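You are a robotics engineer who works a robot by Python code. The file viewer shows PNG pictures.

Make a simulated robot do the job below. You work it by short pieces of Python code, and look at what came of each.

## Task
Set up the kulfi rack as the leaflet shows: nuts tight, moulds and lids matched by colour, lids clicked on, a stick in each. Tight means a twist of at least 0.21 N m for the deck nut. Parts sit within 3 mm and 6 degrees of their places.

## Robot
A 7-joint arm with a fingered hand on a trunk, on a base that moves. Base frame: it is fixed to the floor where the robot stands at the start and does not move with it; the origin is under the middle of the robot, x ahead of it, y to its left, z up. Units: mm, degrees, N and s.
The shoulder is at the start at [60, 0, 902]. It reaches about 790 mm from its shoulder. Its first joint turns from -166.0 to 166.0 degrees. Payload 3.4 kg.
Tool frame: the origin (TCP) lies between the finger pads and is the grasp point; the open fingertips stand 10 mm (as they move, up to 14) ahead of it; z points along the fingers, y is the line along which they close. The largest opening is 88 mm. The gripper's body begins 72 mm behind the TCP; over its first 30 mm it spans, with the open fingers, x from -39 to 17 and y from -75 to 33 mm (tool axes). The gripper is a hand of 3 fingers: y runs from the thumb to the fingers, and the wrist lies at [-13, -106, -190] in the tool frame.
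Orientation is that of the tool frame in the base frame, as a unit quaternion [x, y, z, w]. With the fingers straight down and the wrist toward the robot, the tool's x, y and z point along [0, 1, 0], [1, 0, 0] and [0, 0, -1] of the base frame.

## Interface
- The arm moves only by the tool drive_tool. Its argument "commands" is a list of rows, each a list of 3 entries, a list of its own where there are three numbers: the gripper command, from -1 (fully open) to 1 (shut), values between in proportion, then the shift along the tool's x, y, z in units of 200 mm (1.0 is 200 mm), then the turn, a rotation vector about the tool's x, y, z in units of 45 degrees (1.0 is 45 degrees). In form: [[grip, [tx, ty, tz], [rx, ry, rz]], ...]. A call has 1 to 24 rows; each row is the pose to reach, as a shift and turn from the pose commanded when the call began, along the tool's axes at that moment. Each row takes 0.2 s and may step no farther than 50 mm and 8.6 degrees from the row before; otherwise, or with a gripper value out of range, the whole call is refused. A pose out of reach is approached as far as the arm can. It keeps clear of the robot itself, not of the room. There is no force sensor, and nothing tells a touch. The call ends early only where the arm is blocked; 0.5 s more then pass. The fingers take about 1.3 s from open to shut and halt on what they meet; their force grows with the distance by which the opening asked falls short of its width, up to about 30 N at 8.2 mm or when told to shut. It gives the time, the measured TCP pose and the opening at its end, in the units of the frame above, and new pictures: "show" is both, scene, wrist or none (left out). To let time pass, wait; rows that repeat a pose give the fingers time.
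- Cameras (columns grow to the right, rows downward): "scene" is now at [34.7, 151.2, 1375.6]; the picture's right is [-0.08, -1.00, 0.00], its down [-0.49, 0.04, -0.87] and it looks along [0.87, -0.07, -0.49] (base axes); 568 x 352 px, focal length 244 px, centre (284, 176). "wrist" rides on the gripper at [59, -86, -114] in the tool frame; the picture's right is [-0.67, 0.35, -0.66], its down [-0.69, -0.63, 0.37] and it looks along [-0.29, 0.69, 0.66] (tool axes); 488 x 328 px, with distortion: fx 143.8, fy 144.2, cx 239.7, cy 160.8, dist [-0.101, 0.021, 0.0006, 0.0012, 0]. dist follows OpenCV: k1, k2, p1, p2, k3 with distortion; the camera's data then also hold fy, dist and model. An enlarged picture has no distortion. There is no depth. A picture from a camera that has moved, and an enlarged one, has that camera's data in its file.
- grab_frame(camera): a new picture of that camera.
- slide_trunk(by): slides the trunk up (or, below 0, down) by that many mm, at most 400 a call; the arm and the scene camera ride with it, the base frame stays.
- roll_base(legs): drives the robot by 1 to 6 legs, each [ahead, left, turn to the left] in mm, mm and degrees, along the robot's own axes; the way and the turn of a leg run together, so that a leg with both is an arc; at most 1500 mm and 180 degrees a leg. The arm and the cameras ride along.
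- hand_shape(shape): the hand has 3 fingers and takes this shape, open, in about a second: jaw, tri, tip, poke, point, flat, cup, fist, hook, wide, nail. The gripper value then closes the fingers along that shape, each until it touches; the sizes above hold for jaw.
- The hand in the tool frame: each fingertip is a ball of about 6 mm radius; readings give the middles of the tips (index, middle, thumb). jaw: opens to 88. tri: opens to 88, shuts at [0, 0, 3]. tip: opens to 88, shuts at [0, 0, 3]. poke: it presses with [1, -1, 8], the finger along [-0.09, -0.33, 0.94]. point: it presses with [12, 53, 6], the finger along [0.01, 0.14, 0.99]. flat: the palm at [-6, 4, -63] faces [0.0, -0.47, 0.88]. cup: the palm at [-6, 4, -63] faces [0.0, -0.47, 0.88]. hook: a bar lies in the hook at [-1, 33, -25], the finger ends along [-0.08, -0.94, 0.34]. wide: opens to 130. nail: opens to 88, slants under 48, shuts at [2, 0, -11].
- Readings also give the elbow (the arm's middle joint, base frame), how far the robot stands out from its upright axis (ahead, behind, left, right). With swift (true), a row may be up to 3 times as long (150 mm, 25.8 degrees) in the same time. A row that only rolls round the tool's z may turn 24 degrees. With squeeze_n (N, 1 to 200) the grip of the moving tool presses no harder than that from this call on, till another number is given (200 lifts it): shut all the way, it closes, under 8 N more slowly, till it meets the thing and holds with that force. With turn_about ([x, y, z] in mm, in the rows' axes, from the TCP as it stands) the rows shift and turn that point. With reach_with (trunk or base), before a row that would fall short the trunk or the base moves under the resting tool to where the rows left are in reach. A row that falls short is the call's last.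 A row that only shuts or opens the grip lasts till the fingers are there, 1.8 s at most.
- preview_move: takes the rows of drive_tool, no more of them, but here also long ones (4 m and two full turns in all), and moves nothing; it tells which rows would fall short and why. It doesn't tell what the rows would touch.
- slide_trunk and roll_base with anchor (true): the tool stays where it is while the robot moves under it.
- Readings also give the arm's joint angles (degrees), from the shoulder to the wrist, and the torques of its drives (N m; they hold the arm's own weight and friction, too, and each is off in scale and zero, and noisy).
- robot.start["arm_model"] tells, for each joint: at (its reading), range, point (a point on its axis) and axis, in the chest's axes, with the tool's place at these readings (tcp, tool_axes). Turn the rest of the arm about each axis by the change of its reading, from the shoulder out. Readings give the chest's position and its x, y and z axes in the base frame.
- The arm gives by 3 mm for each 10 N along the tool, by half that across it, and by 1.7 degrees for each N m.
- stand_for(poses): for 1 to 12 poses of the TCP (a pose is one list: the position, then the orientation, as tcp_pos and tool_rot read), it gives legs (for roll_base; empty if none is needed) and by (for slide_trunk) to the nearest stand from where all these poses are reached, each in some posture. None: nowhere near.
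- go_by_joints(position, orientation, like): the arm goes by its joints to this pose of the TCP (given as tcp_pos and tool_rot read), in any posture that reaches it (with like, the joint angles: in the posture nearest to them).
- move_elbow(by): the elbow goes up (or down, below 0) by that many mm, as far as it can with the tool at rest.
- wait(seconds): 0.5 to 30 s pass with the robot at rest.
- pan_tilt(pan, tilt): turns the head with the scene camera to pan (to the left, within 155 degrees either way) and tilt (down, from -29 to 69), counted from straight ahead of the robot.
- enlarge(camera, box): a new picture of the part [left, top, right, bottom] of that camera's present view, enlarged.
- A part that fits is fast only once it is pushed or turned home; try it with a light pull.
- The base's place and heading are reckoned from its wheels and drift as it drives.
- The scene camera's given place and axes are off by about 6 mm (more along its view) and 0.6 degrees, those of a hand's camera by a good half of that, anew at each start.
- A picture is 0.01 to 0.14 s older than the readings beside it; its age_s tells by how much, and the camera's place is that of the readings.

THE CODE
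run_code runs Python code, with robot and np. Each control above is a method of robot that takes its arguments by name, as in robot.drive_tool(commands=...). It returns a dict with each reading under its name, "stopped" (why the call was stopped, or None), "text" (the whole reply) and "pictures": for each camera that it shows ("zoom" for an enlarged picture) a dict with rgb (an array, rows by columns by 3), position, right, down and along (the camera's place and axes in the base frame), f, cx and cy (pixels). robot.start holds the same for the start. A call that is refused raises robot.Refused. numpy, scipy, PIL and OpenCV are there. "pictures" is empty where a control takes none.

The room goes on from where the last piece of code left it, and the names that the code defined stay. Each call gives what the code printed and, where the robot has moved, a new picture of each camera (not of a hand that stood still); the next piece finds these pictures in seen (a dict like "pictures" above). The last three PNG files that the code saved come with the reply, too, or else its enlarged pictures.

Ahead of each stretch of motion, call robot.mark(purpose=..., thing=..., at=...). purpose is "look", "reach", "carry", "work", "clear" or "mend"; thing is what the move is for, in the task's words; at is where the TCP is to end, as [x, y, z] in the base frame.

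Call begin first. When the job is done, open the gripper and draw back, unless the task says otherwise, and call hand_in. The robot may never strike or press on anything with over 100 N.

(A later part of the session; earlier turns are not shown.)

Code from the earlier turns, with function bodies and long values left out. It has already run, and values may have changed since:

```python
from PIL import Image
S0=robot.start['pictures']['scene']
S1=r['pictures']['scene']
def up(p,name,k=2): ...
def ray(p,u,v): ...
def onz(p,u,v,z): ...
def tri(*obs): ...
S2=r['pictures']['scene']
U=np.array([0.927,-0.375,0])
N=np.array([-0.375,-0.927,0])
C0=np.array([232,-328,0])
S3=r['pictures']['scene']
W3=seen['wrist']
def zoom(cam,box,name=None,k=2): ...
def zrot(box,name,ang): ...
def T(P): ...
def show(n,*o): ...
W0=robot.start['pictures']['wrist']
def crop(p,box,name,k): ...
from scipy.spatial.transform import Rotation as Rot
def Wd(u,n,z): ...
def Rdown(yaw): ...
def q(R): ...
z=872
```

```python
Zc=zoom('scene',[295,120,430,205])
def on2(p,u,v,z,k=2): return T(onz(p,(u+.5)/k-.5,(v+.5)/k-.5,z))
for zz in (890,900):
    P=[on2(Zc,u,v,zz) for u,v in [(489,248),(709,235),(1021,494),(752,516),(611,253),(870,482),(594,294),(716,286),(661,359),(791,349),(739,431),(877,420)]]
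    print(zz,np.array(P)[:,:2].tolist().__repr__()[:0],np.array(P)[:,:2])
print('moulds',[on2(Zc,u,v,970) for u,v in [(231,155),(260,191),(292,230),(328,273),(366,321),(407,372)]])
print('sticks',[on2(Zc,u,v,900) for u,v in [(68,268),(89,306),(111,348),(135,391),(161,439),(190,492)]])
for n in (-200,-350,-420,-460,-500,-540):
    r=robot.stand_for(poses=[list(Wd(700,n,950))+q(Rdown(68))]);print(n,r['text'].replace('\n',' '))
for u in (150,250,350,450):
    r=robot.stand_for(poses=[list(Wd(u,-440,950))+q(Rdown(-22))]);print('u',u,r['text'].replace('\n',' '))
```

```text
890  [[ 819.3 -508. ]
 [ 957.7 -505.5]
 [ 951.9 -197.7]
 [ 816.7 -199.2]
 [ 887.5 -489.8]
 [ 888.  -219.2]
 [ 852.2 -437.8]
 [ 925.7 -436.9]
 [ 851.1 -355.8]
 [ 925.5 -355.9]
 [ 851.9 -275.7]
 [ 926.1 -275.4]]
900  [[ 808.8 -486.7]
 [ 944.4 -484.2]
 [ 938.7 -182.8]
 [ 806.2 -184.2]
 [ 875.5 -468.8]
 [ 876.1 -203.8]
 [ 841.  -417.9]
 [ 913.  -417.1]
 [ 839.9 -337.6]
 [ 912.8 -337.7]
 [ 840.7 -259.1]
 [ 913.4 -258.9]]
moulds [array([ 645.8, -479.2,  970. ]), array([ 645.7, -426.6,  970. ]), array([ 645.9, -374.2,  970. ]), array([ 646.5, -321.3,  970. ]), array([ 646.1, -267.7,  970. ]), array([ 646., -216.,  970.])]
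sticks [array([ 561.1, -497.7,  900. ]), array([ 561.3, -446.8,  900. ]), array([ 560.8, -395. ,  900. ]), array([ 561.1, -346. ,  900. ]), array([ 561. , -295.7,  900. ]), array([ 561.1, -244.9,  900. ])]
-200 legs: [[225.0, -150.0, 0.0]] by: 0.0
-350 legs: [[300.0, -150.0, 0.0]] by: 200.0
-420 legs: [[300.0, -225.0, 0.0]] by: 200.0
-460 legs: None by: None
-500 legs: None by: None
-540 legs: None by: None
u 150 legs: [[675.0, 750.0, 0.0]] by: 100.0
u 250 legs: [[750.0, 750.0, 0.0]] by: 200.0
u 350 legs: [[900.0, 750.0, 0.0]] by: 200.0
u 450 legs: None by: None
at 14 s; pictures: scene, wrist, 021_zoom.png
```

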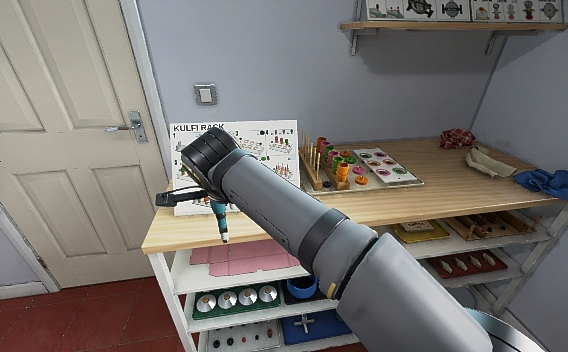

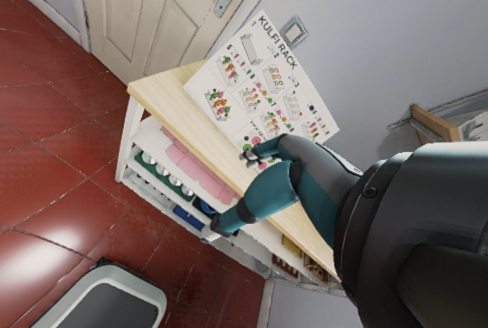

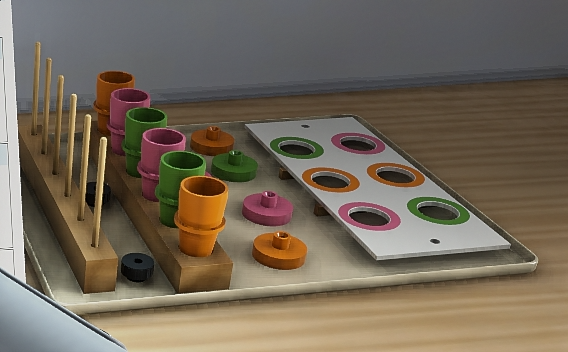

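```python
LTL=show('leafTL',(S1,188,130.4),(S3,170,123),(W3,262,12))
LTR=show('leafTR',(S3,297,120),(S0,394.5,126),(S1,168,70))
from scipy.spatial.transform import Slerp
ST={'grip':-1.0}
def upd(r):
    ST['r']=r; ST['p']=np.array(r['tcp_pos'],float); ST['R']=Rot.from_quat(r['tool_rot']).as_matrix(); return r
def brief(r=None):
    r=r or ST['r']
    print('t',r['time'],'tcp',r['tcp_pos'],'tab',T(r['tcp_pos']),'w',r['grip_width'],'stop',r['stopped'],'J',r['joint angles'])
    extra=[l for l in r['text'].split('\n') if l.split(':')[0] not in ('time','tcp_pos','tool_rot','grip_width','shape','fingertips','joint angles','joint torques','elbow','trunk travel left (down, up)','robot x, y, heading','stands out','chest position','chest axes','head pan, tilt')]
    if extra: print(extra)
def sync(r=None):
    if r is not None: upd(r)
    ST['cp']=ST['p'].copy(); ST['cR']=ST['R'].copy()
def path(wps,step=45,astep=8.0,blend=0):
    """wps: list of (p,R,grip or None[,step]); returns list of (p,R,g)"""
    p0,R0,g0=ST['cp'],ST['cR'],ST['grip'];out=[]
    for w in wps:
        p1=np.array(w[0],float) if w[0] is not None else p0;R1=w[1] if w[1] is not None else R0;g1=w[2] if len(w)>2 and w[2] is not None else g0
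        s=w[3] if len(w)>3 else step
        rv=Rot.from_matrix(R0.T@R1).as_rotvec();a=np.degrees(np.linalg.norm(rv))
        n=max(1,int(np.ceil(max(np.linalg.norm(p1-p0)/s,a/astep)-1e-6)))
        for i in range(1,n+1):
            t=i/n; out.append((p0+(p1-p0)*t,R0@Rot.from_rotvec(rv*t).as_matrix(),g1))
        p0,R0,g0=p1,R1,g1
    return out
def rows_of(P):
    p0,R0=ST['cp'],ST['cR']
    return [[float(g),(R0.T@(p-p0)/200).tolist(),(Rot.from_matrix(R0.T@R).as_rotvec()/np.radians(45)).tolist()] for p,R,g in P]
def run(P,show=None,quiet=False,**kw):
    k=int(np.ceil(len(P)/24));sz=int(np.ceil(len(P)/k))
    for i in range(0,len(P),sz):
        Q=P[i:i+sz];a=dict(kw)
        if show and i+sz>=len(P): a['show']=show
        r=upd(robot.drive_tool(commands=rows_of(Q),**a))
        ST['cp'],ST['cR'],ST['grip']=Q[-1][0].copy(),Q[-1][1].copy(),Q[-1][2]
        if r['stopped'] or 'short' in r['text']:
            print('!!',r['stopped']);brief();sync();return r
    if not quiet: brief()
    return r
def go(wps,step=45,astep=8.0,**kw): return run(path(wps,step,astep),**kw)
def prev(wps):
    P=path(wps,step=1e4,astep=170); print(robot.preview_move(commands=rows_of(P))['text'])
def rob2w(x,y,z):
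    bx,by,h=ST['r']['robot x, y, heading'];h=np.radians(h)
    return np.array([bx+x*np.cos(h)-y*np.sin(h),by+x*np.sin(h)+y*np.cos(h),z])
def gw(w,full=88): return 1-2*w/full
print(robot.stand_for(poses=[list(Wd(700,-200,950))+q(Rdown(68))]).keys())
print(robot.grab_frame(camera='scene').keys())
```

```text
leafTL [ 402.  -104.8 1127.7] tab [  73.9 -270.6 1127.7] [2.2, 8.6, 7.4]
leafTR [ 770.5 -273.5 1130.1] tab [ 478.7 -252.5 1130.1] [2.3, 3.6, 4.8]
dict_keys(['stopped', 'text', 'legs', 'by', 'pictures'])
dict_keys(['stopped', 'text', 'taken', 'pictures'])
at 14 s; pictures: scene, wrist
```

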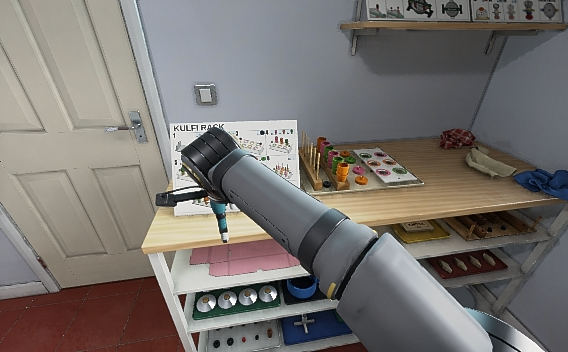

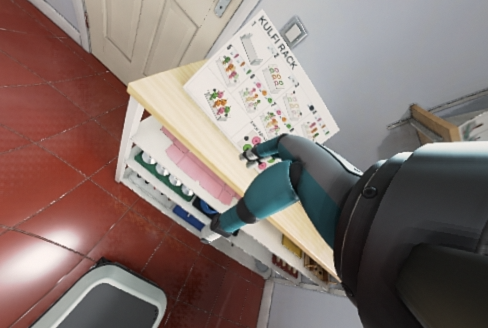

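```python
robot.mark(purpose='look',thing='leaflet',at=[700,-740,1200])
sync(robot.slide_trunk(by=215)); brief()
tgt=rob2w(380,-150,1200)
prev([(tgt,Rdown(67-15))])
r=go([(tgt,Rdown(67-15))]); print(r['text'])
z=zoom('scene',[170,150,310,270],'a.png')
```

```text
t 17.0 tcp [415.4, -556.4, 1265.5] tab [ 255.7  143.  1265.5] w 87.7 stop None J [-37.3, -4.3, 0.5, 86.4, -23.4, 68.9, 40.6]
every row is in reach
fingertips at the last pose, as now bent (base frame): [[758.0, -687.0, 1199.0], [770.0, -695.0, 1198.0], [701.0, -768.0, 1200.0]]
t 19.4 tcp [731.4, -730.5, 1199.9] tab [ 613.9  185.8 1199.9] w 87.7 stop None J [-24.5, -29.5, -40.2, 113.2, -20.5, 53.4, 3.5]
["joints allow a turn about the tool's z of: [130.0, -120.0]"]
time: 19.4
tcp_pos: [731.4, -730.5, 1199.9]
tool_rot: [0.325, 0.946, -0.002, -0.001]
grip_width: 87.7
shape: jaw
fingertips: [[5.4, 49.6, 1.1], [-8.1, 50.4, 3.9], [-0.1, -50.3, 0.8]]
joint angles: [-24.5, -29.5, -40.2, 113.2, -20.5, 53.4, 3.5]
joint torques: [-0.46, -0.3, 2.26, -5.48, -0.14, -0.47, 0.0]
elbow: [490.2, -1069.5, 1356.9]
joints allow a turn about the tool's z of: [130.0, -120.0]
trunk travel left (down, up): [-590.0, 0.0]
robot x, y, heading: [444.3, -1020.9, 66.9]
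stands out: [441.0, 277.0, 280.0, 279.0]
chest position: [443.0, -1020.0, 1116.6]
chest axes: [[0.394, 0.9191, 0.0007], [-0.9191, 0.394, -0.0003], [-0.0005, -0.0006, 1.0]]
head pan, tilt: [-8.0, 29.9]
at 19 s; pictures: scene, wrist, a.png
```

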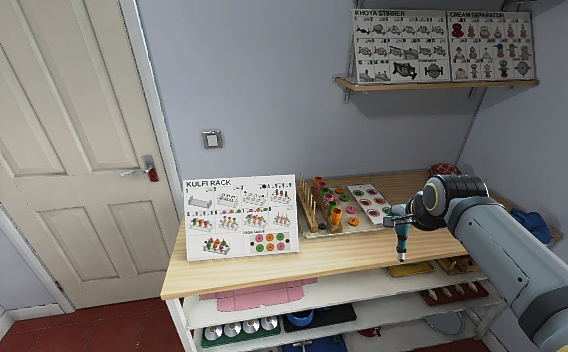

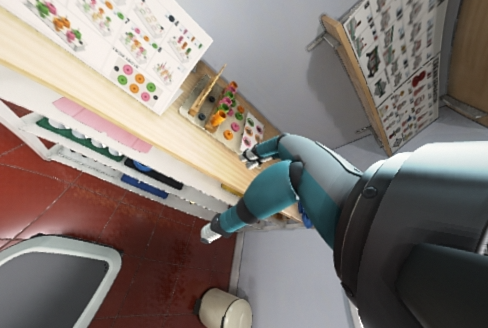

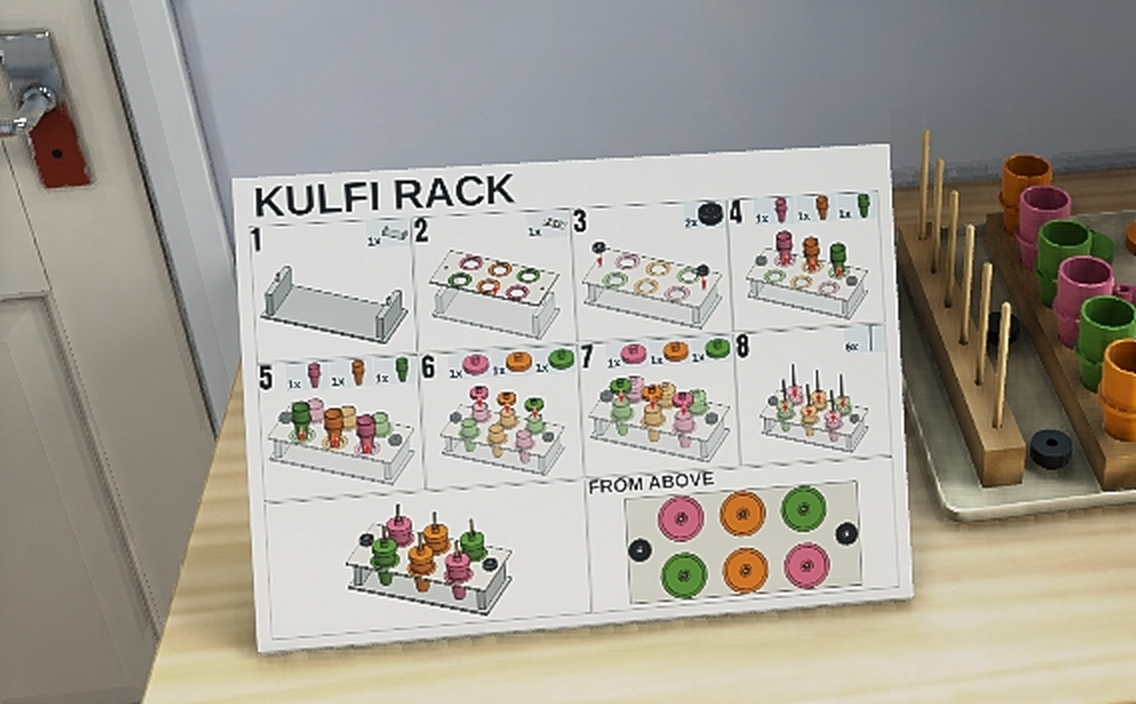

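```python
S4=seen['scene'];W4=seen['wrist']
Zd=zoom('scene',[290,165,405,240],'a.png')
Zw=zoom('wrist',[175,55,275,160],'b.png')
```

```text
at 19 s; pictures: a.png, b.png
```

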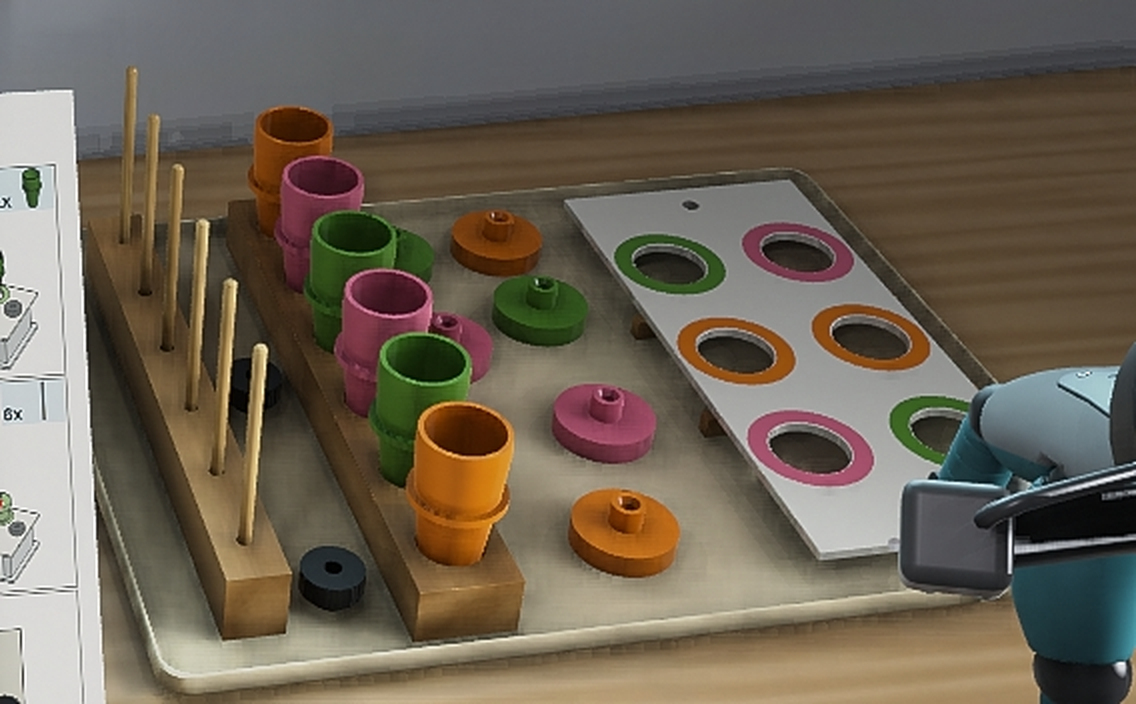

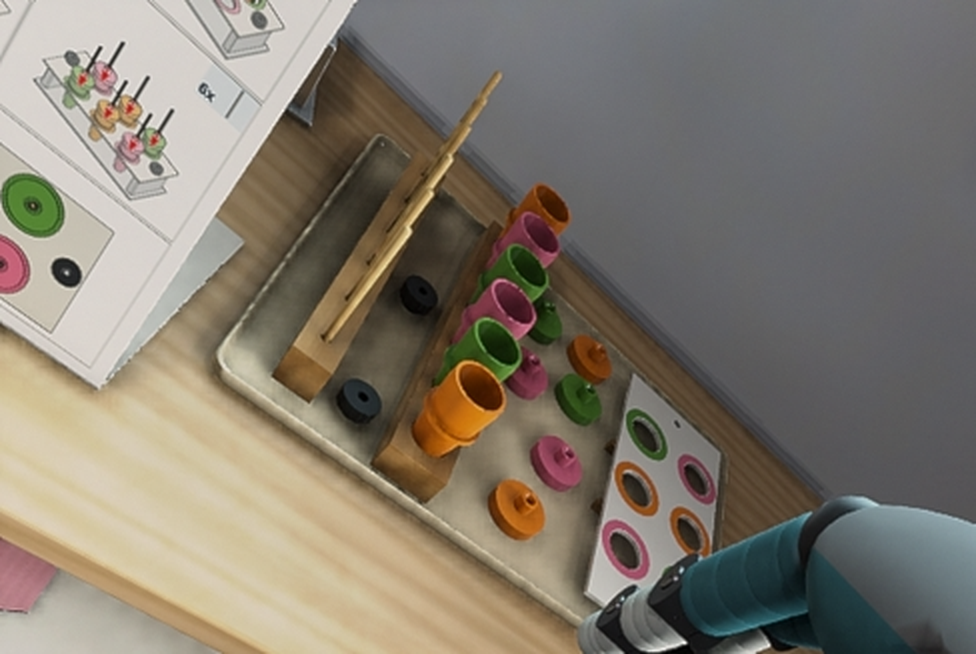

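```python
def h(p,u,v,k=2): return (p,(u+.5)/k-.5,(v+.5)/k-.5)
D={'deckhole':[(611,253),(690,205),(677,424)],'deckBL':[(489,248),(564,199),(633,373)],'deckFL':[(752,516),(819,553),(585,592)],
'stick1top':[(206,277),(259,347),(407,230)],'stick6top':[(75,86),(132,70),(498,74)],'stick1bot':[(190,492),(245,543),(327,339)],
'mould1':[(407,372),(464,431),(479,384)],'mould6':[(231,155),(294,124),(551,203)],'nut1':[(276,521),(333,568),(363,396)],'lid1':[(563,469),(628,501),(530,503)],
'blockFLtop':[(172,520),(226,579),(293,347)],'blockFLbot':[(167,586),(222,639),(274,376)],'trayFL':[(130,613),(172,677),(222,357)]}
for k,v in D.items():
    show(k,h(Zc,*v[0]),h(Zd,*v[1]),h(Zw,*v[2])); print('      2v',T(tri(h(Zc,*v[0]),h(Zd,*v[1]))[0]))
```

```text
deckhole [1275.6 -180.9  865.8] tab [ 912.3 -527.7  865.8] [5.7, 4.5, 9.8]
      2v [ 900.7 -514.3  878.4]
deckBL [1218.8 -134.9  864.1] tab [ 842.3 -549.1  864.1] [6.2, 3.8, 9.5]
      2v [ 830.3 -531.1  879.2]
deckFL [1067.8 -451.1  888.1] tab [ 821.  -199.3  888.1] [3.5, 7.5, 10.2]
      2v [ 835.7 -227.1  871.5]
stick1top [ 846.7 -308.4 1002.8] tab [ 562.5 -248.7 1002.8] [3.6, 3.3, 6.8]
      2v [ 561.3 -248.4 1007. ]
stick6top [946.9 -66.2 998.9] tab [ 564.5 -510.8  998.9] [3.9, 1.0, 4.7]
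      2v [ 560.3 -495.6 1008.4]
stick1bot [ 842.1 -315.2  899.4] tab [ 560.8 -240.6  899.4] [2.8, 3.7, 6.5]
      2v [ 561.  -245.7  899.5]
mould1 [ 925.7 -358.6  958. ] tab [ 654.5 -231.8  958. ] [3.0, 3.9, 6.9]
      2v [ 654.9 -236.5  958.9]
mould6 [1042.9  -88.8  946.6] tab [ 662.  -525.8  946.6] [4.3, 2.0, 6.2]
      2v [ 657.1 -513.7  956.1]
nut1 [ 876.2 -337.9  885.1] tab [ 600.9 -232.4  885.1] [2.8, 4.6, 7.4]
      2v [ 602.6 -242.1  882.1]
lid1 [1019.8 -380.1  889.8] tab [ 749.8 -247.1  889.8] [4.7, 6.9, 11.6]
      2v [ 753.8 -262.4  884.8]
blockFLtop [ 817.2 -334.7  902.1] tab [ 545.  -213.3  902.1] [3.2, 5.4, 8.5]
      2v [ 546.8 -225.1  898.2]
blockFLbot [ 818.4 -333.1  866.2] tab [ 545.5 -215.2  866.2] [2.7, 4.5, 7.3]
      2v [ 546.9 -225.2  862.5]
trayFL [ 779.  -351.   878.7] tab [ 515.7 -183.8  878.7] [2.4, 4.5, 3.3]
      2v [ 519.3 -197.8  869.1]
at 19 s; pictures: none, as the robot has not moved
```

```python
def legs_to(targets):
    x,y,hd=ST['r']['robot x, y, heading'];L=[]
    for (u,n,h2) in targets:
        P=Wd(u,n,0);d=P[:2]-[x,y];th=np.radians(h2-hd);a=np.radians(hd)+th/2
        s=np.sinc(th/2/np.pi)
        v=np.array([[np.cos(a),np.sin(a)],[-np.sin(a),np.cos(a)]])@d/s
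        L.append([round(float(v[0]),1),round(float(v[1]),1),round(float(h2-hd),1)]);x,y,hd=P[0],P[1],h2
    return L
L=legs_to([(-420,380,-10),(-325,-245,-10)]);print(L)
robot.mark(purpose='reach',thing='rack base',at=[573,-5,920])
robot.pan_tilt(pan=0,tilt=50)
r=robot.roll_base(legs=L);sync(r);print(r['text'])
S5=r['pictures']['scene'];up(S5,'a.png')
```

```text
[[-450.0, 855.2, -76.9], [223.1, 591.5, 0.0]]
time: 28.8
tcp_pos: [351.4, -163.6, 1199.7]
tool_rot: [0.823, 0.569, -0.001, 0.0]
grip_width: 87.7
shape: jaw
fingertips: [[5.4, 49.6, 1.1], [-8.1, 50.4, 3.9], [-0.1, -50.3, 0.8]]
joint angles: [-24.3, -29.4, -39.8, 113.3, -20.8, 53.3, 3.9]
joint torques: [-0.7, 0.15, 2.15, -5.29, -0.08, -0.46, 0.01]
elbow: [-47.8, -33.3, 1356.1]
trunk travel left (down, up): [-591.0, -1.0]
robot x, y, heading: [-12.3, 22.5, -5.9]
stands out: [440.0, 256.0, 277.0, 274.0]
chest position: [-12.7, 25.7, 1118.6]
chest axes: [[0.9951, -0.099, 0.001], [0.099, 0.9951, 0.0001], [-0.001, 0.0, 1.0]]
head pan, tilt: [-0.1, 49.9]
cut short: leg 1
at 29 s; pictures: scene, wrist, a.png
```

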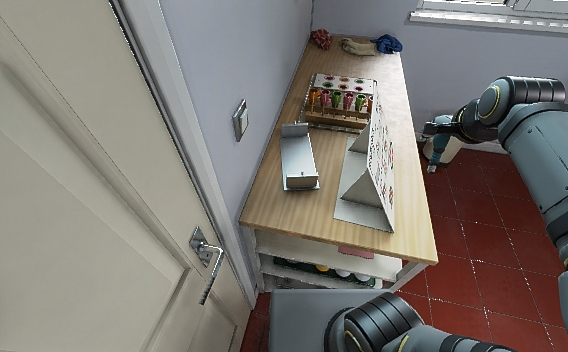

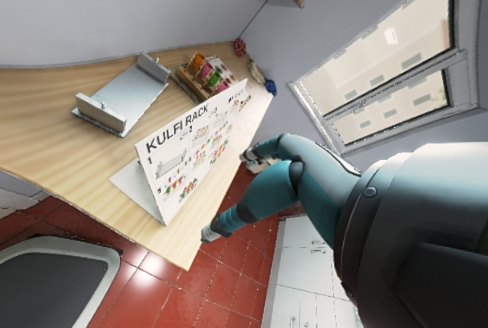

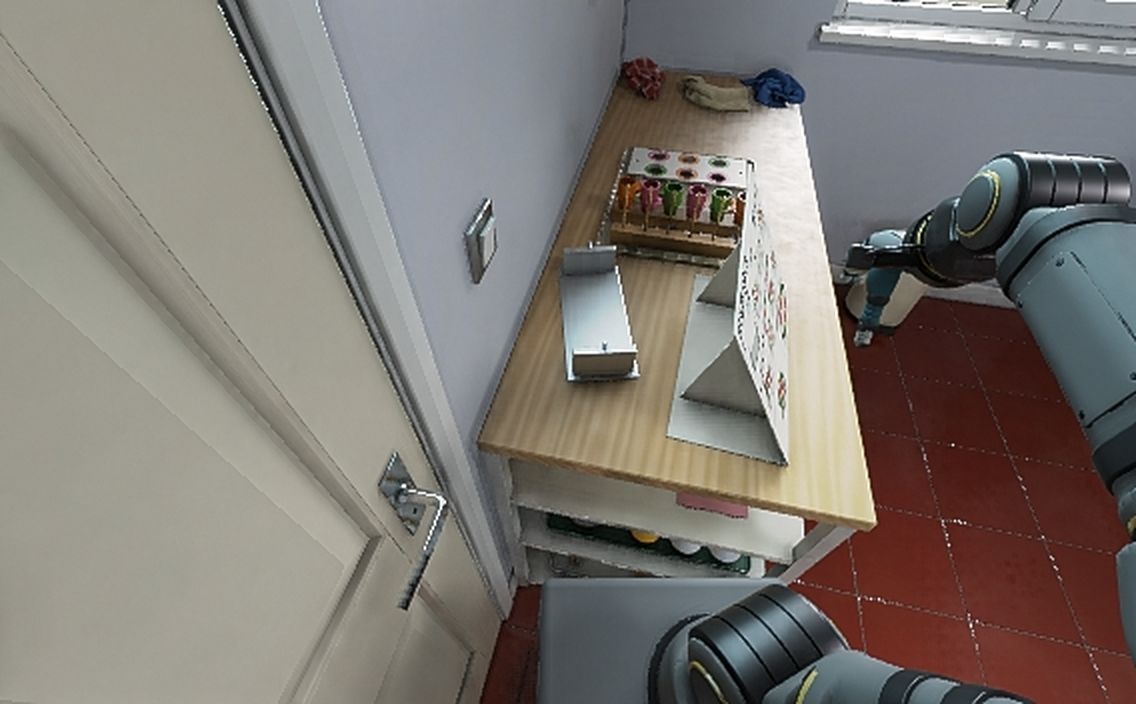

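```python
W5=seen['wrist']
Zb=zoom('scene',[240,112,360,198],'a.png')
Zbw=zoom('wrist',[60,45,185,145],'b.png')
Zb2=zoom('scene',[270,160,335,200],'c.png')
```

```text
at 29 s; pictures: a.png, b.png, c.png
```

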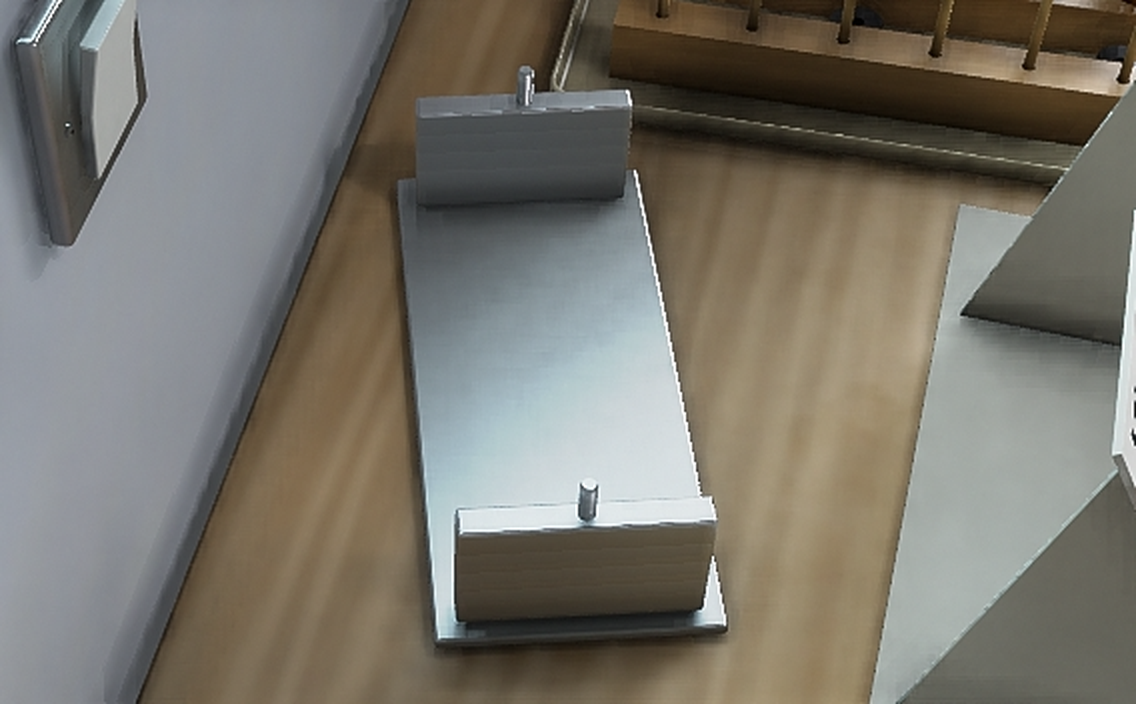

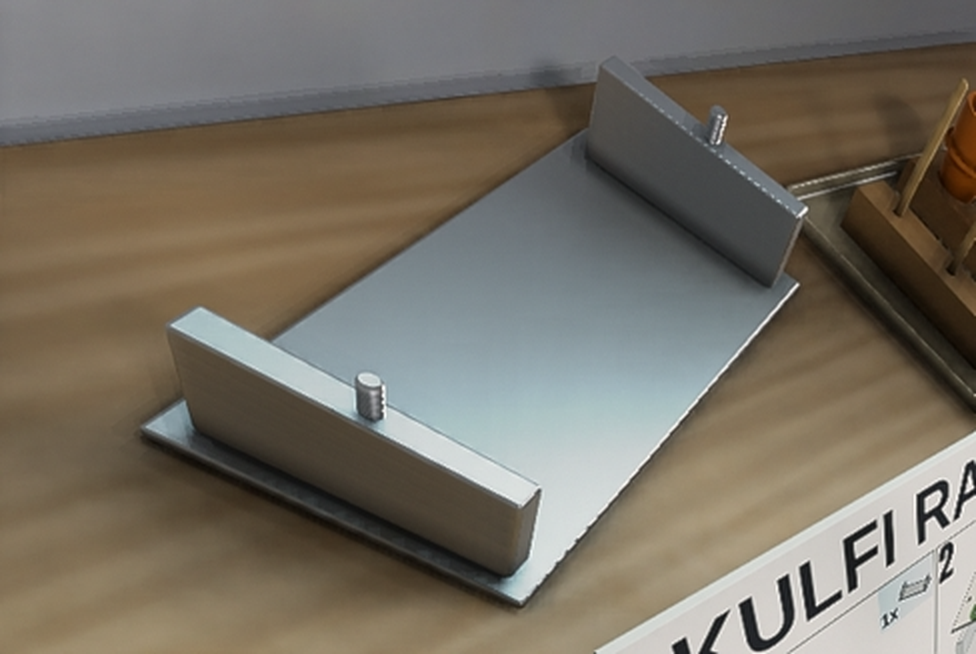

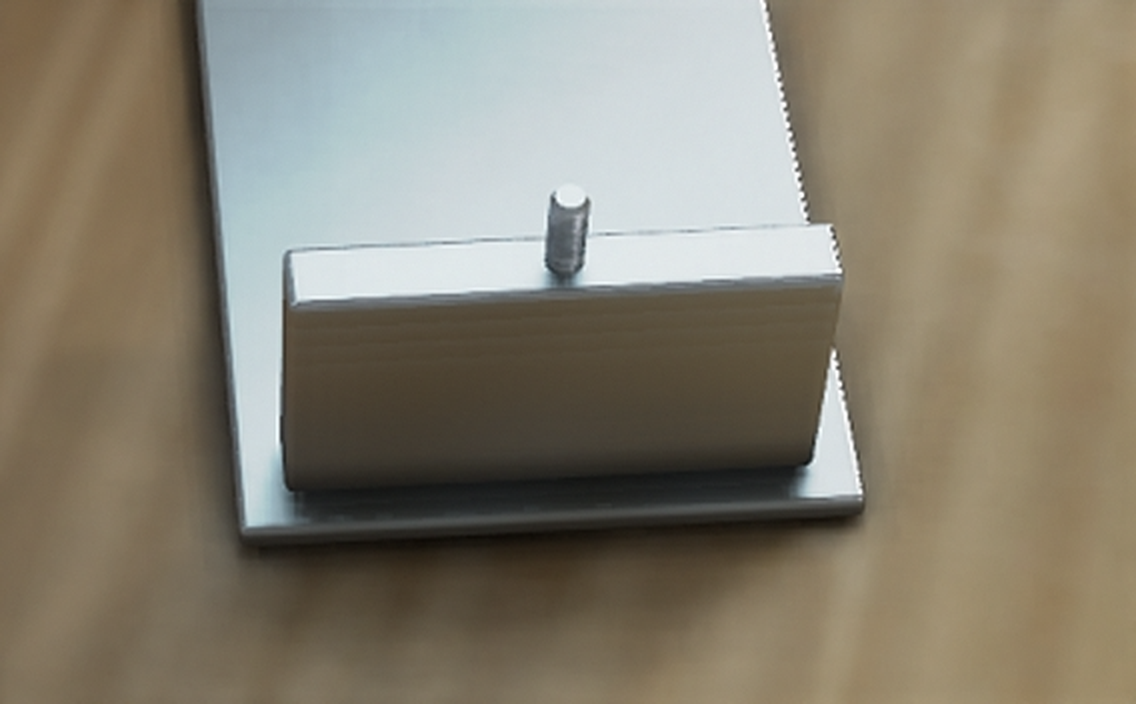

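```python
D={'studN':[(589,485),(369,380)],'studNb':[(587,516),(372,415)],'studF':[(526,70),(718,109)],'postNL':[(458,533),(166,327)],'postNL2':[(457,510),(198,307)],'postNR':[(716,520),(520,509)],'postNR2':[(712,497),(542,486)],
'plateNL':[(436,640),(140,430)],'plateNR':[(726,626),(522,601)],'plateFR':[(636,171),(799,284)],'postFL':[(418,99),(614,56)],'postFR':[(629,91),(808,209)],'postNRbot':[(702,609),(505,577)]}
B={k:show(k,h(Zb,*v[0]),h(Zbw,*v[1])) for k,v in D.items()}
print(np.linalg.norm(B['studN']-B['studF']),np.linalg.norm(B['plateNL']-B['plateNR']),np.linalg.norm(B['plateFR']-B['plateNR']),np.linalg.norm(B['postNL']-B['postNR']),np.linalg.norm(B['postNR2']-B['postNR']))
```

```text
studN [545.   65.3 950.6] tab [ 142.6 -481.9  950.6] [2.8, 2.8]
studNb [544.6  64.9 931.2] tab [ 142.4 -481.4  931.2] [3.2, 3.2]
studF [825.1  55.5 945.6] tab [ 406.  -577.9  945.6] [1.8, 1.8]
postNL [539.7 118.8 932.1] tab [ 117.7 -529.5  932.1] [3.5, 3.5]
postNL2 [552.7 118.  932.1] tab [ 130.1 -533.7  932.1] [2.9, 2.9]
postNR [535.6  12.2 931.7] tab [ 153.9 -429.2  931.7] [4.1, 4.1]
postNR2 [550.6  11.3 930.2] tab [ 168.1 -434.   930.2] [3.1, 3.1]
plateNL [529.2 128.6 874.4] tab [ 104.3 -534.7  874.4] [3.7, 3.7]
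plateNR [526.3   3.4 872.8] tab [ 148.6 -417.6  872.8] [3.0, 3.0]
plateFR [842.4  -9.3 860.7] tab [ 446.3 -524.3  860.7] [2.5, 2.5]
postFL [832.3 108.8 926.4] tab [ 392.7 -630.   926.4] [1.8, 1.8]
postFR [834.9   0.3 920.6] tab [ 435.8 -530.4  920.6] [2.1, 2.1]
postNRbot [532.3  13.1 877.4] tab [ 150.5 -428.8  877.4] [3.5, 3.5]
280.3225707203064 125.18904055251926 316.5288621502806 106.67077516080073 15.114981910564962
at 29 s; pictures: none, as the robot has not moved
```

```python
show('leafTL',(S5,368,169),(W5,134,146))
def Rt(yaw,tilt=0,roll=0):
    # tilt>0: fingers point forward (along +y of the tool), wrist goes back and down
    return Rdown(yaw)@Rot.from_euler('x',-tilt,degrees=True).as_matrix()@Rot.from_euler('y',roll,degrees=True).as_matrix()
Rg=Rt(-2,20);print(Rg[:,2],Rg[:,1])
G=np.array([544,65,896.])
pre=G-Rg[:,2]*75
wps=[([420,0,1185],Rt(-8,8),-0.6),([490,60,1080],Rt(-2,17),-0.2),(pre,Rg,gw(50))]
prev(wps+[(G,Rg)])
robot.mark(purpose='reach',thing='rack base',at=G.tolist())
r=go(wps);print(r['elbow'],r['fingertips'],r['joint torques'])
```

```text
leafTL [ 386.6  -58.2 1125.6] tab [  42.2 -308.1 1125.6] [1.9, 1.9]
[ 0.3 -0.  -0.9] [ 0.9 -0.   0.3]
every row is in reach
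fingertips at the last pose, as now bent (base frame): [[590.0, 69.0, 911.0], [591.0, 55.0, 910.0], [496.0, 67.0, 878.0]]
t 32.2 tcp [517.4, 66.5, 966.5] tab [ 116.6 -472.7  966.5] w 50.1 stop None J [15.0, 20.7, 29.6, 129.9, -151.8, 29.2, 151.4]
["joints allow a turn about the tool's z of: [190.0, -10.0]"]
[165.2, -3.2, 1350.0] [[5.3, 30.5, 3.0], [-8.8, 30.4, 3.2], [-0.4, -30.5, 3.1]] [-0.82, -6.26, 1.16, -4.38, -0.19, 0.49, 0.0]
at 32 s; pictures: scene, wrist
```

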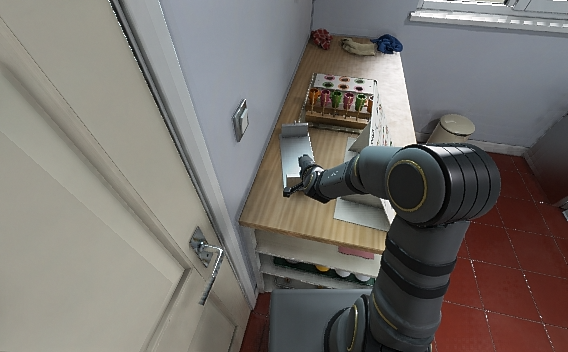

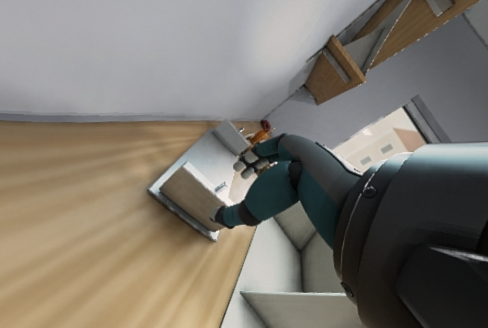

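```python
Zp=zoom('wrist',[135,110,295,250],'a.png')
def proj(p,X):
    d=np.array(X)-p['position'];x=d@p['right']/(d@p['along']);y=d@p['down']/(d@p['along'])
    if 'dist' in p and p['dist'] is not None and np.any(p['dist']):
        k1,k2,p1,p2,k3=p['dist'];r2=x*x+y*y;c=1+k1*r2+k2*r2*r2
        x,y=x*c+2*p1*x*y+p2*(r2+2*x*x),y*c+p1*(r2+2*y*y)+2*p2*x*y
    return np.array([p['cx']+p['f']*x,p['cy']+p.get('fy',p['f'])*y])
from PIL import ImageDraw
def overlay(p,pts,name,k=2,lines=()):
    im=Image.fromarray(p['rgb']); im=im.resize((im.width*k,im.height*k),Image.LANCZOS);d=ImageDraw.Draw(im)
    for X in pts:
        u,v=(proj(p,X)+.5)*k-.5; d.line([u-5,v,u+5,v],fill=(255,0,0));d.line([u,v-5,u,v+5],fill=(255,0,0))
    for Ln in lines:
        d.line([tuple((proj(p,X)+.5)*k-.5) for X in Ln],fill=(0,255,255))
    im.save(name)
def tips(): return [ST['p']+ST['R']@np.array(t) for t in ST['r']['fingertips']]
overlay(Zp,list(B.values())+tips(),'a.png')
```

```text
at 32 s; pictures: a.png
```

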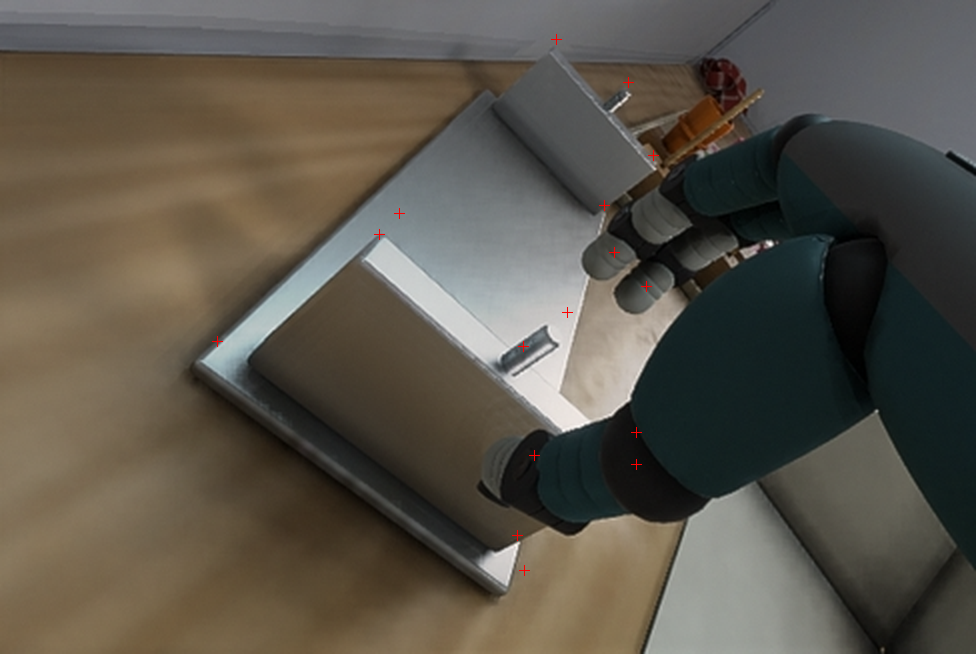

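```python
from scipy.optimize import least_squares
W6=seen['wrist']
def camR(p): return np.column_stack([p['right'],p['down'],p['along']])
BASE={}  # id(zoom)->(cam kind, parent picture)
CAL={'wrist':np.zeros(6),'scene':np.zeros(6)}
def fix(p,kind,parent,c=None):
    c=CAL[kind] if c is None else c
    Rp=camR(parent);dR=Rp@Rot.from_rotvec(np.radians(c[3:])).as_matrix()@Rp.T
    o=dict(p);o['position']=np.array(p['position'])+Rp@c[:3]
    for k in('right','down','along'): o[k]=dR@np.array(p[k])
    return o
print(camR(Zp).T@camR(W6), Zp['f'],Zp['cx'],Zp['cy'])
views={'Zb':(Zb,'scene',S5),'Zbw':(Zbw,'wrist',W5),'Zp':(Zp,'wrist',W6)}
OBS=[]
for k,v in D.items():
    OBS+= [('Zb',k,*v[0]),('Zbw',k,*v[1])]
for k,v in {'studN':(548,337),'studNb':(509,366),'studF':(627,95),'postNL':(361,259),'postNL2':(383,237),'plateNL':(193,362),'plateNR':(507,587),'plateFR':(606,212),'postFL':(556,49),'postNRbot':(497,551)}.items(): OBS.append(('Zp',k,*v))
KNOWN=[('Zp',tips()[0],603,260),('Zp',tips()[1],636,293)]
def bundle(views,OBS,KNOWN,init,sig=2.0):
    names=sorted({o[1] for o in OBS})
    def res(x):
        cal={'wrist':x[:6],'scene':x[6:12]};V={k:fix(p,kd,par,cal[kd]) for k,(p,kd,par) in views.items()};e=[]
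        for vn,n,u,v in OBS:
            i=names.index(n);e+=list(((proj(V[vn],x[12+3*i:15+3*i])+.5)*2-.5-[u,v])/sig)
        for vn,X,u,v in KNOWN: e+=list(((proj(V[vn],X)+.5)*2-.5-[u,v])/(2*sig))
        e+=list(x[:6]/[2.5,2.5,3,.3,.3,.3])+list(x[6:12]/[4,4,6,.5,.5,.5])
        return np.array(e)
    s=least_squares(res,np.r_[CAL['wrist'],CAL['scene'],np.concatenate([init[n] for n in names])],loss='soft_l1')
    return s,{n:s.x[12+3*i:15+3*i] for i,n in enumerate(names)}
s,B2=bundle(views,OBS,KNOWN,B)
np.set_printoptions(precision=2,suppress=True)
print(s.x[:6],s.x[6:12],np.sqrt(np.mean(s.fun**2)),np.abs(s.fun).max())
for k,v in B2.items(): print(k,v)
```

```text
[[ 1.  0. -0.]
 [ 0.  1. -0.]
 [-0. -0.  1.]] 310.5 305.1 117.3
[ 2.75 -2.26  4.23 -0.15  0.11 -0.23] [ 0.1   3.99 -4.22 -0.07  0.27  0.2 ] 0.5077193187097542 1.731567287030657
plateFR [835.99 -14.68 862.91]
plateNL [533.8  126.3  862.68]
plateNR [529.97  -1.63 863.37]
postFL [830.47 103.   924.51]
postFR [829.71  -5.11 921.31]
postNL [542.66 115.07 924.61]
postNL2 [555.62 114.23 924.99]
postNR [538.83   7.39 923.88]
postNR2 [553.4    6.48 923.16]
postNRbot [536.85   8.33 866.74]
studF [822.99  49.85 943.62]
studN [547.88  61.12 942.96]
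studNb [547.29  60.52 924.8 ]
at 32 s; pictures: none, as the robot has not moved
```

```python
CAL['wrist']=s.x[:6].copy();CAL['scene']=s.x[6:12].copy()
G=np.array([546.5,60.5,890.])
r=go([([541,61,945],Rg,None,20),(G,Rg,None,20)]);T0=np.array(r['joint torques']);print(T0)
r=go([(G,Rg,1.0)]);print(r['fingertips'],r['joint torques'])
Zp2=zoom('wrist',[135,110,335,260],'a.png')
```

```text
t 33.6 tcp [545.2, 60.8, 889.5] tab [ 144.54 -477.87  889.5 ] w 50.1 stop None J [19.9, 42.9, 33.4, 120.6, -158.4, 39.9, 145.4]
["joints allow a turn about the tool's z of: [190.0, 0.0]"]
[-0.52 -8.06  2.61 -3.48 -0.44  0.57  0.07]
t 35.6 tcp [544.9, 61.3, 889.0] tab [ 144.07 -478.22  889.  ] w 11.1 stop None J [19.8, 42.8, 33.3, 120.5, -158.0, 39.4, 145.2]
["joints allow a turn about the tool's z of: [190.0, 0.0]"]
[[4.0, 10.2, 3.4], [-9.8, 10.1, 3.1], [0.4, -12.4, 2.0]] [0.5, -9.22, 1.79, -3.41, -0.24, 0.85, -0.07]
at 36 s; pictures: scene, wrist, a.png
```

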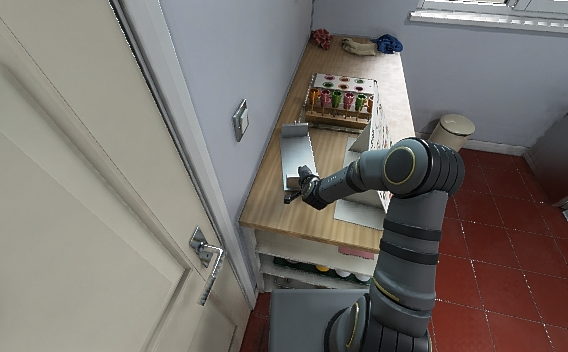

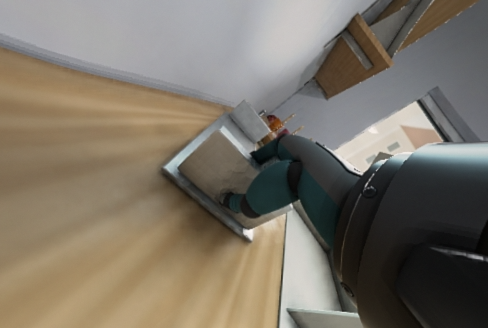

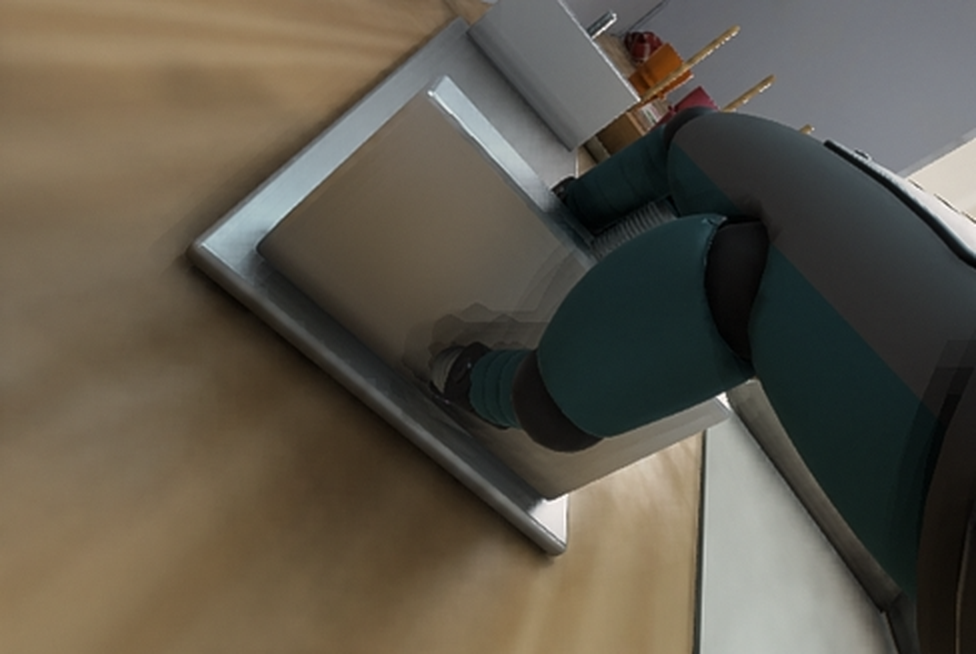

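```python
robot.mark(purpose='carry',thing='rack base',at=(G+[0,0,12]).tolist())
r=go([(G+[0,0,12],Rg,1.0,4)]);print(r['fingertips'],r['joint torques'],r['tool_rot'],q(Rg))
Zp3=zoom('wrist',[135,90,335,260],'a.png')
Zs=zoom('scene',[240,112,360,212],'b.png')
```

```text
t 36.8 tcp [545.9, 59.9, 902.0] tab [ 145.52 -477.3   902.  ] w 8.7 stop None J [20.3, 40.1, 33.9, 121.2, -156.3, 37.4, 144.6]
["joints allow a turn about the tool's z of: [190.0, -10.0]"]
[[4.0, 10.2, 3.4], [-10.7, 9.5, 2.6], [-1.2, -14.0, 2.0]] [-0.46, -13.84, 5.35, -6.65, -1.09, 2.26, 0.12] [0.709, 0.685, 0.116, 0.12] [0.7084114124237575, 0.6841049489228471, 0.12062616013128427, 0.1249120454521003]
at 37 s; pictures: scene, wrist, a.png, b.png
```

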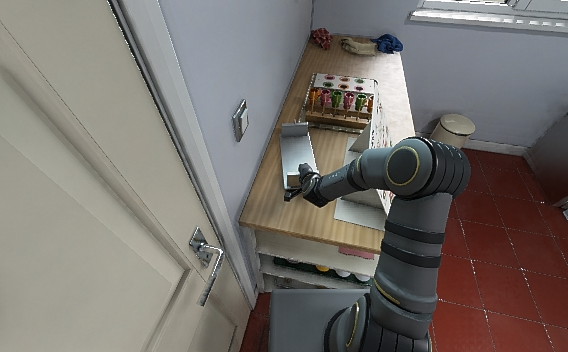

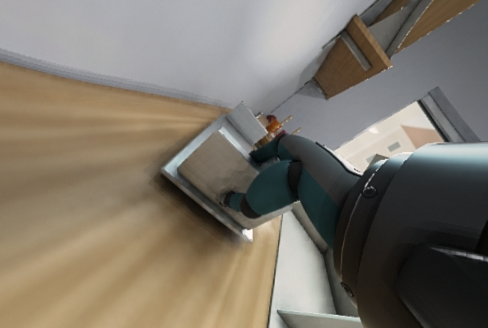

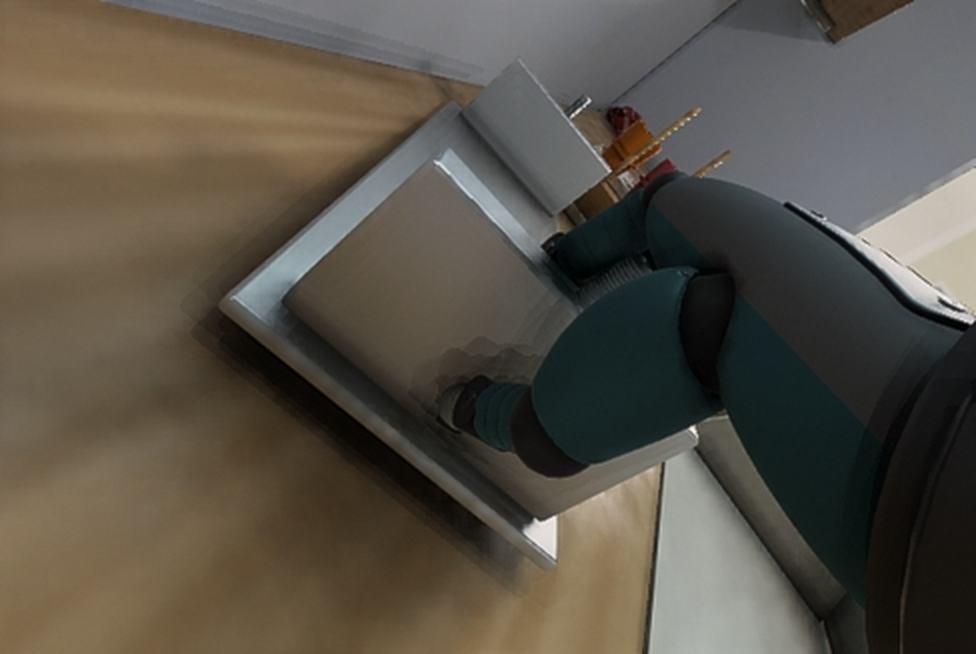

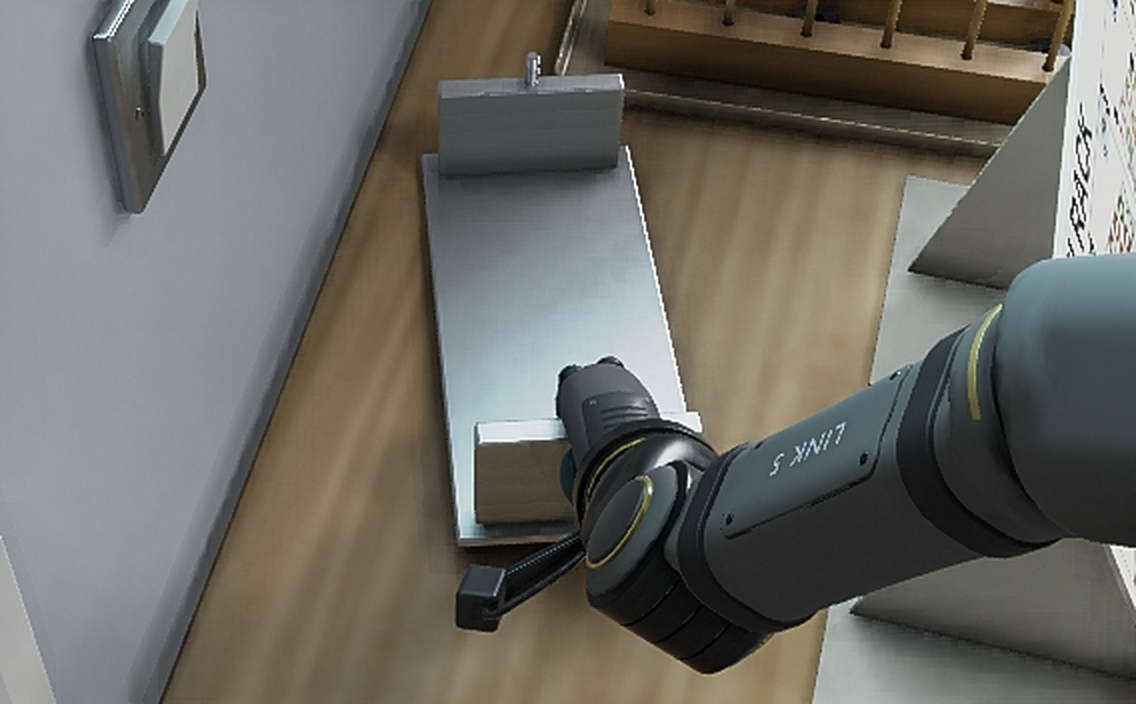

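```python
AM=robot.start['arm_model']
def fk(J):
    Rm=np.eye(3);t=np.zeros(3);ax=[];pt=[]
    for i in range(7):
        a=Rm@np.array(AM['axis'][i]);p=Rm@np.array(AM['point'][i])+t;a/=np.linalg.norm(a);ax.append(a);pt.append(p)
        Q=Rot.from_rotvec(a*np.radians(J[i]-AM['at'][i])).as_matrix();Rm=Q@Rm;t=Q@(t-p)+p
    return Rm@np.array(AM['tcp'])+t,Rm@np.array(AM['tool_axes']).T,np.array(ax),np.array(pt)
def jac(J):
    p,R,ax,pt=fk(J);return np.vstack([np.cross(ax,p-pt).T/1000,ax.T])
J=ST['r']['joint angles'];Jm=jac(J);print(fk(J)[0],Jm[2],Jm[4])
Ta=np.array([-0.52,-8.06,2.61,-3.48,-0.44,0.57,0.07]);Tb=np.array([0.5,-9.22,1.79,-3.41,-0.24,0.85,-0.07]);Tc=np.array(ST['r']['joint torques'])
for t0 in (Ta,Tb):
    d=Tc-t0;wt=np.array([.3,.3,.4,.5,1.5,1.5,1.5]);A=Jm[[2,4]].T
    x=np.linalg.lstsq(A*wt[:,None],d*wt,rcond=None)[0];print(x,d-A@x)
    print(np.linalg.lstsq(Jm.T,d,rcond=None)[0])
```

```text
[ 550.25   89.97 -215.51] [-0.   -0.43  0.16 -0.3  -0.05  0.13  0.01] [ 0.    0.94 -0.22  0.93  0.38 -0.83  0.05]
[12.33 -0.08] [ 0.07 -0.43  0.69  0.58  0.02  0.04 -0.08]
[-3.89 -0.66 14.93  0.26 -0.33  0.11]
[12.65  0.18] [-0.95  0.63  1.52  0.37 -0.25 -0.07  0.05]
[-1.1   1.81 10.85  0.49 -0.65  0.2 ]
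at 37 s; pictures: none, as the robot has not moved
```

```python
S5c=fix(S5,'scene',S5);W5c=fix(W5,'wrist',W5)
for n,(a,b) in {'footBL':((334,218),(109,178)),'footFL':((394,232),(166,225)),'tabFL':((437.5,262),(189,268)),'leafTL':((368,169),(134,146))}.items():
    print(n,tri((S5c,*a),(W5c,*b)),onz(S5c,*a,861),onz(W5c,*b,861))
P={n:onz(S5c,*a,860) for n,a in {'footBL':(334,218),'footFL':(394,232),'tabFL':(437.5,262),'tabBL':(239.5,220),'footBR':(348,137),'tabFR':(400,52),'trayBL':(300,123)}.items()}
e=P['tabBL']-P['tabFL'];print(np.linalg.norm(e),np.degrees(np.arctan2(e[1],e[0])));e/=np.linalg.norm(e);uu=np.array([e[1],-e[0],0])
for n in P: print(n,P[n],(P[n]-P['tabFL'])@uu,-(P[n]-P['tabFL'])@e)
for n in ('studN','studF','plateNL','plateNR','plateFR'): print(n,(B2[n]-P['tabFL'])@uu,-(B2[n]-P['tabFL'])@e)
Zs=zoom('scene',[230,180,450,280],'b.png')
```

```text
footBL (array([408.64, -25.79, 859.46]), [1.6, 1.6]) [406.28 -26.11 861.  ] [409.63 -25.02 861.  ]
footFL (array([ 335.4 , -199.2 ,  865.29]), [0.2, 0.2]) [ 337.26 -201.71  861.  ] [ 335.9  -200.16  861.  ]
tabFL (array([ 236.69, -301.67,  845.85]), [1.9, 1.9]) [ 232.48 -289.37  861.  ] [ 237.81 -296.43  861.  ]
leafTL (array([ 389.39,  -63.47, 1119.06]), [2.1, 2.1]) [ 603.1  -206.95  861.  ] [519.26 -36.57 861.  ]
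605.1838853534001 70.79159719970949
footBL [406.83 -26.41 860.  ] 77.6163327081127 -306.2165049440848
footFL [ 337.71 -202.26  860.  ] 70.19888582271828 -117.41428439101212
tabFL [ 232.79 -290.04  860.  ] 0.0 0.0
tabBL [431.9  281.45 860.  ] -7.535381851845015e-15 -605.1838853534001
footBR [ 793.4  -181.86  860.  ] 493.80896191649737 -286.60444118676764
tabFR [1580.04 -752.09  860.  ] 1424.2623728787548 -6.927503545585783
trayBL [911.16  10.83 860.  ] 541.6184532407957 -507.30366213907826
studN 182.01324367025126 -435.2775338713619
studF 445.5203021137959 -515.1437690387445
plateNL 147.2757030515469 -492.1933361165544
plateNR 185.74152396232932 -370.1266736315739
plateFR 479.02444209354854 -458.48314929614924
at 37 s; pictures: b.png
```

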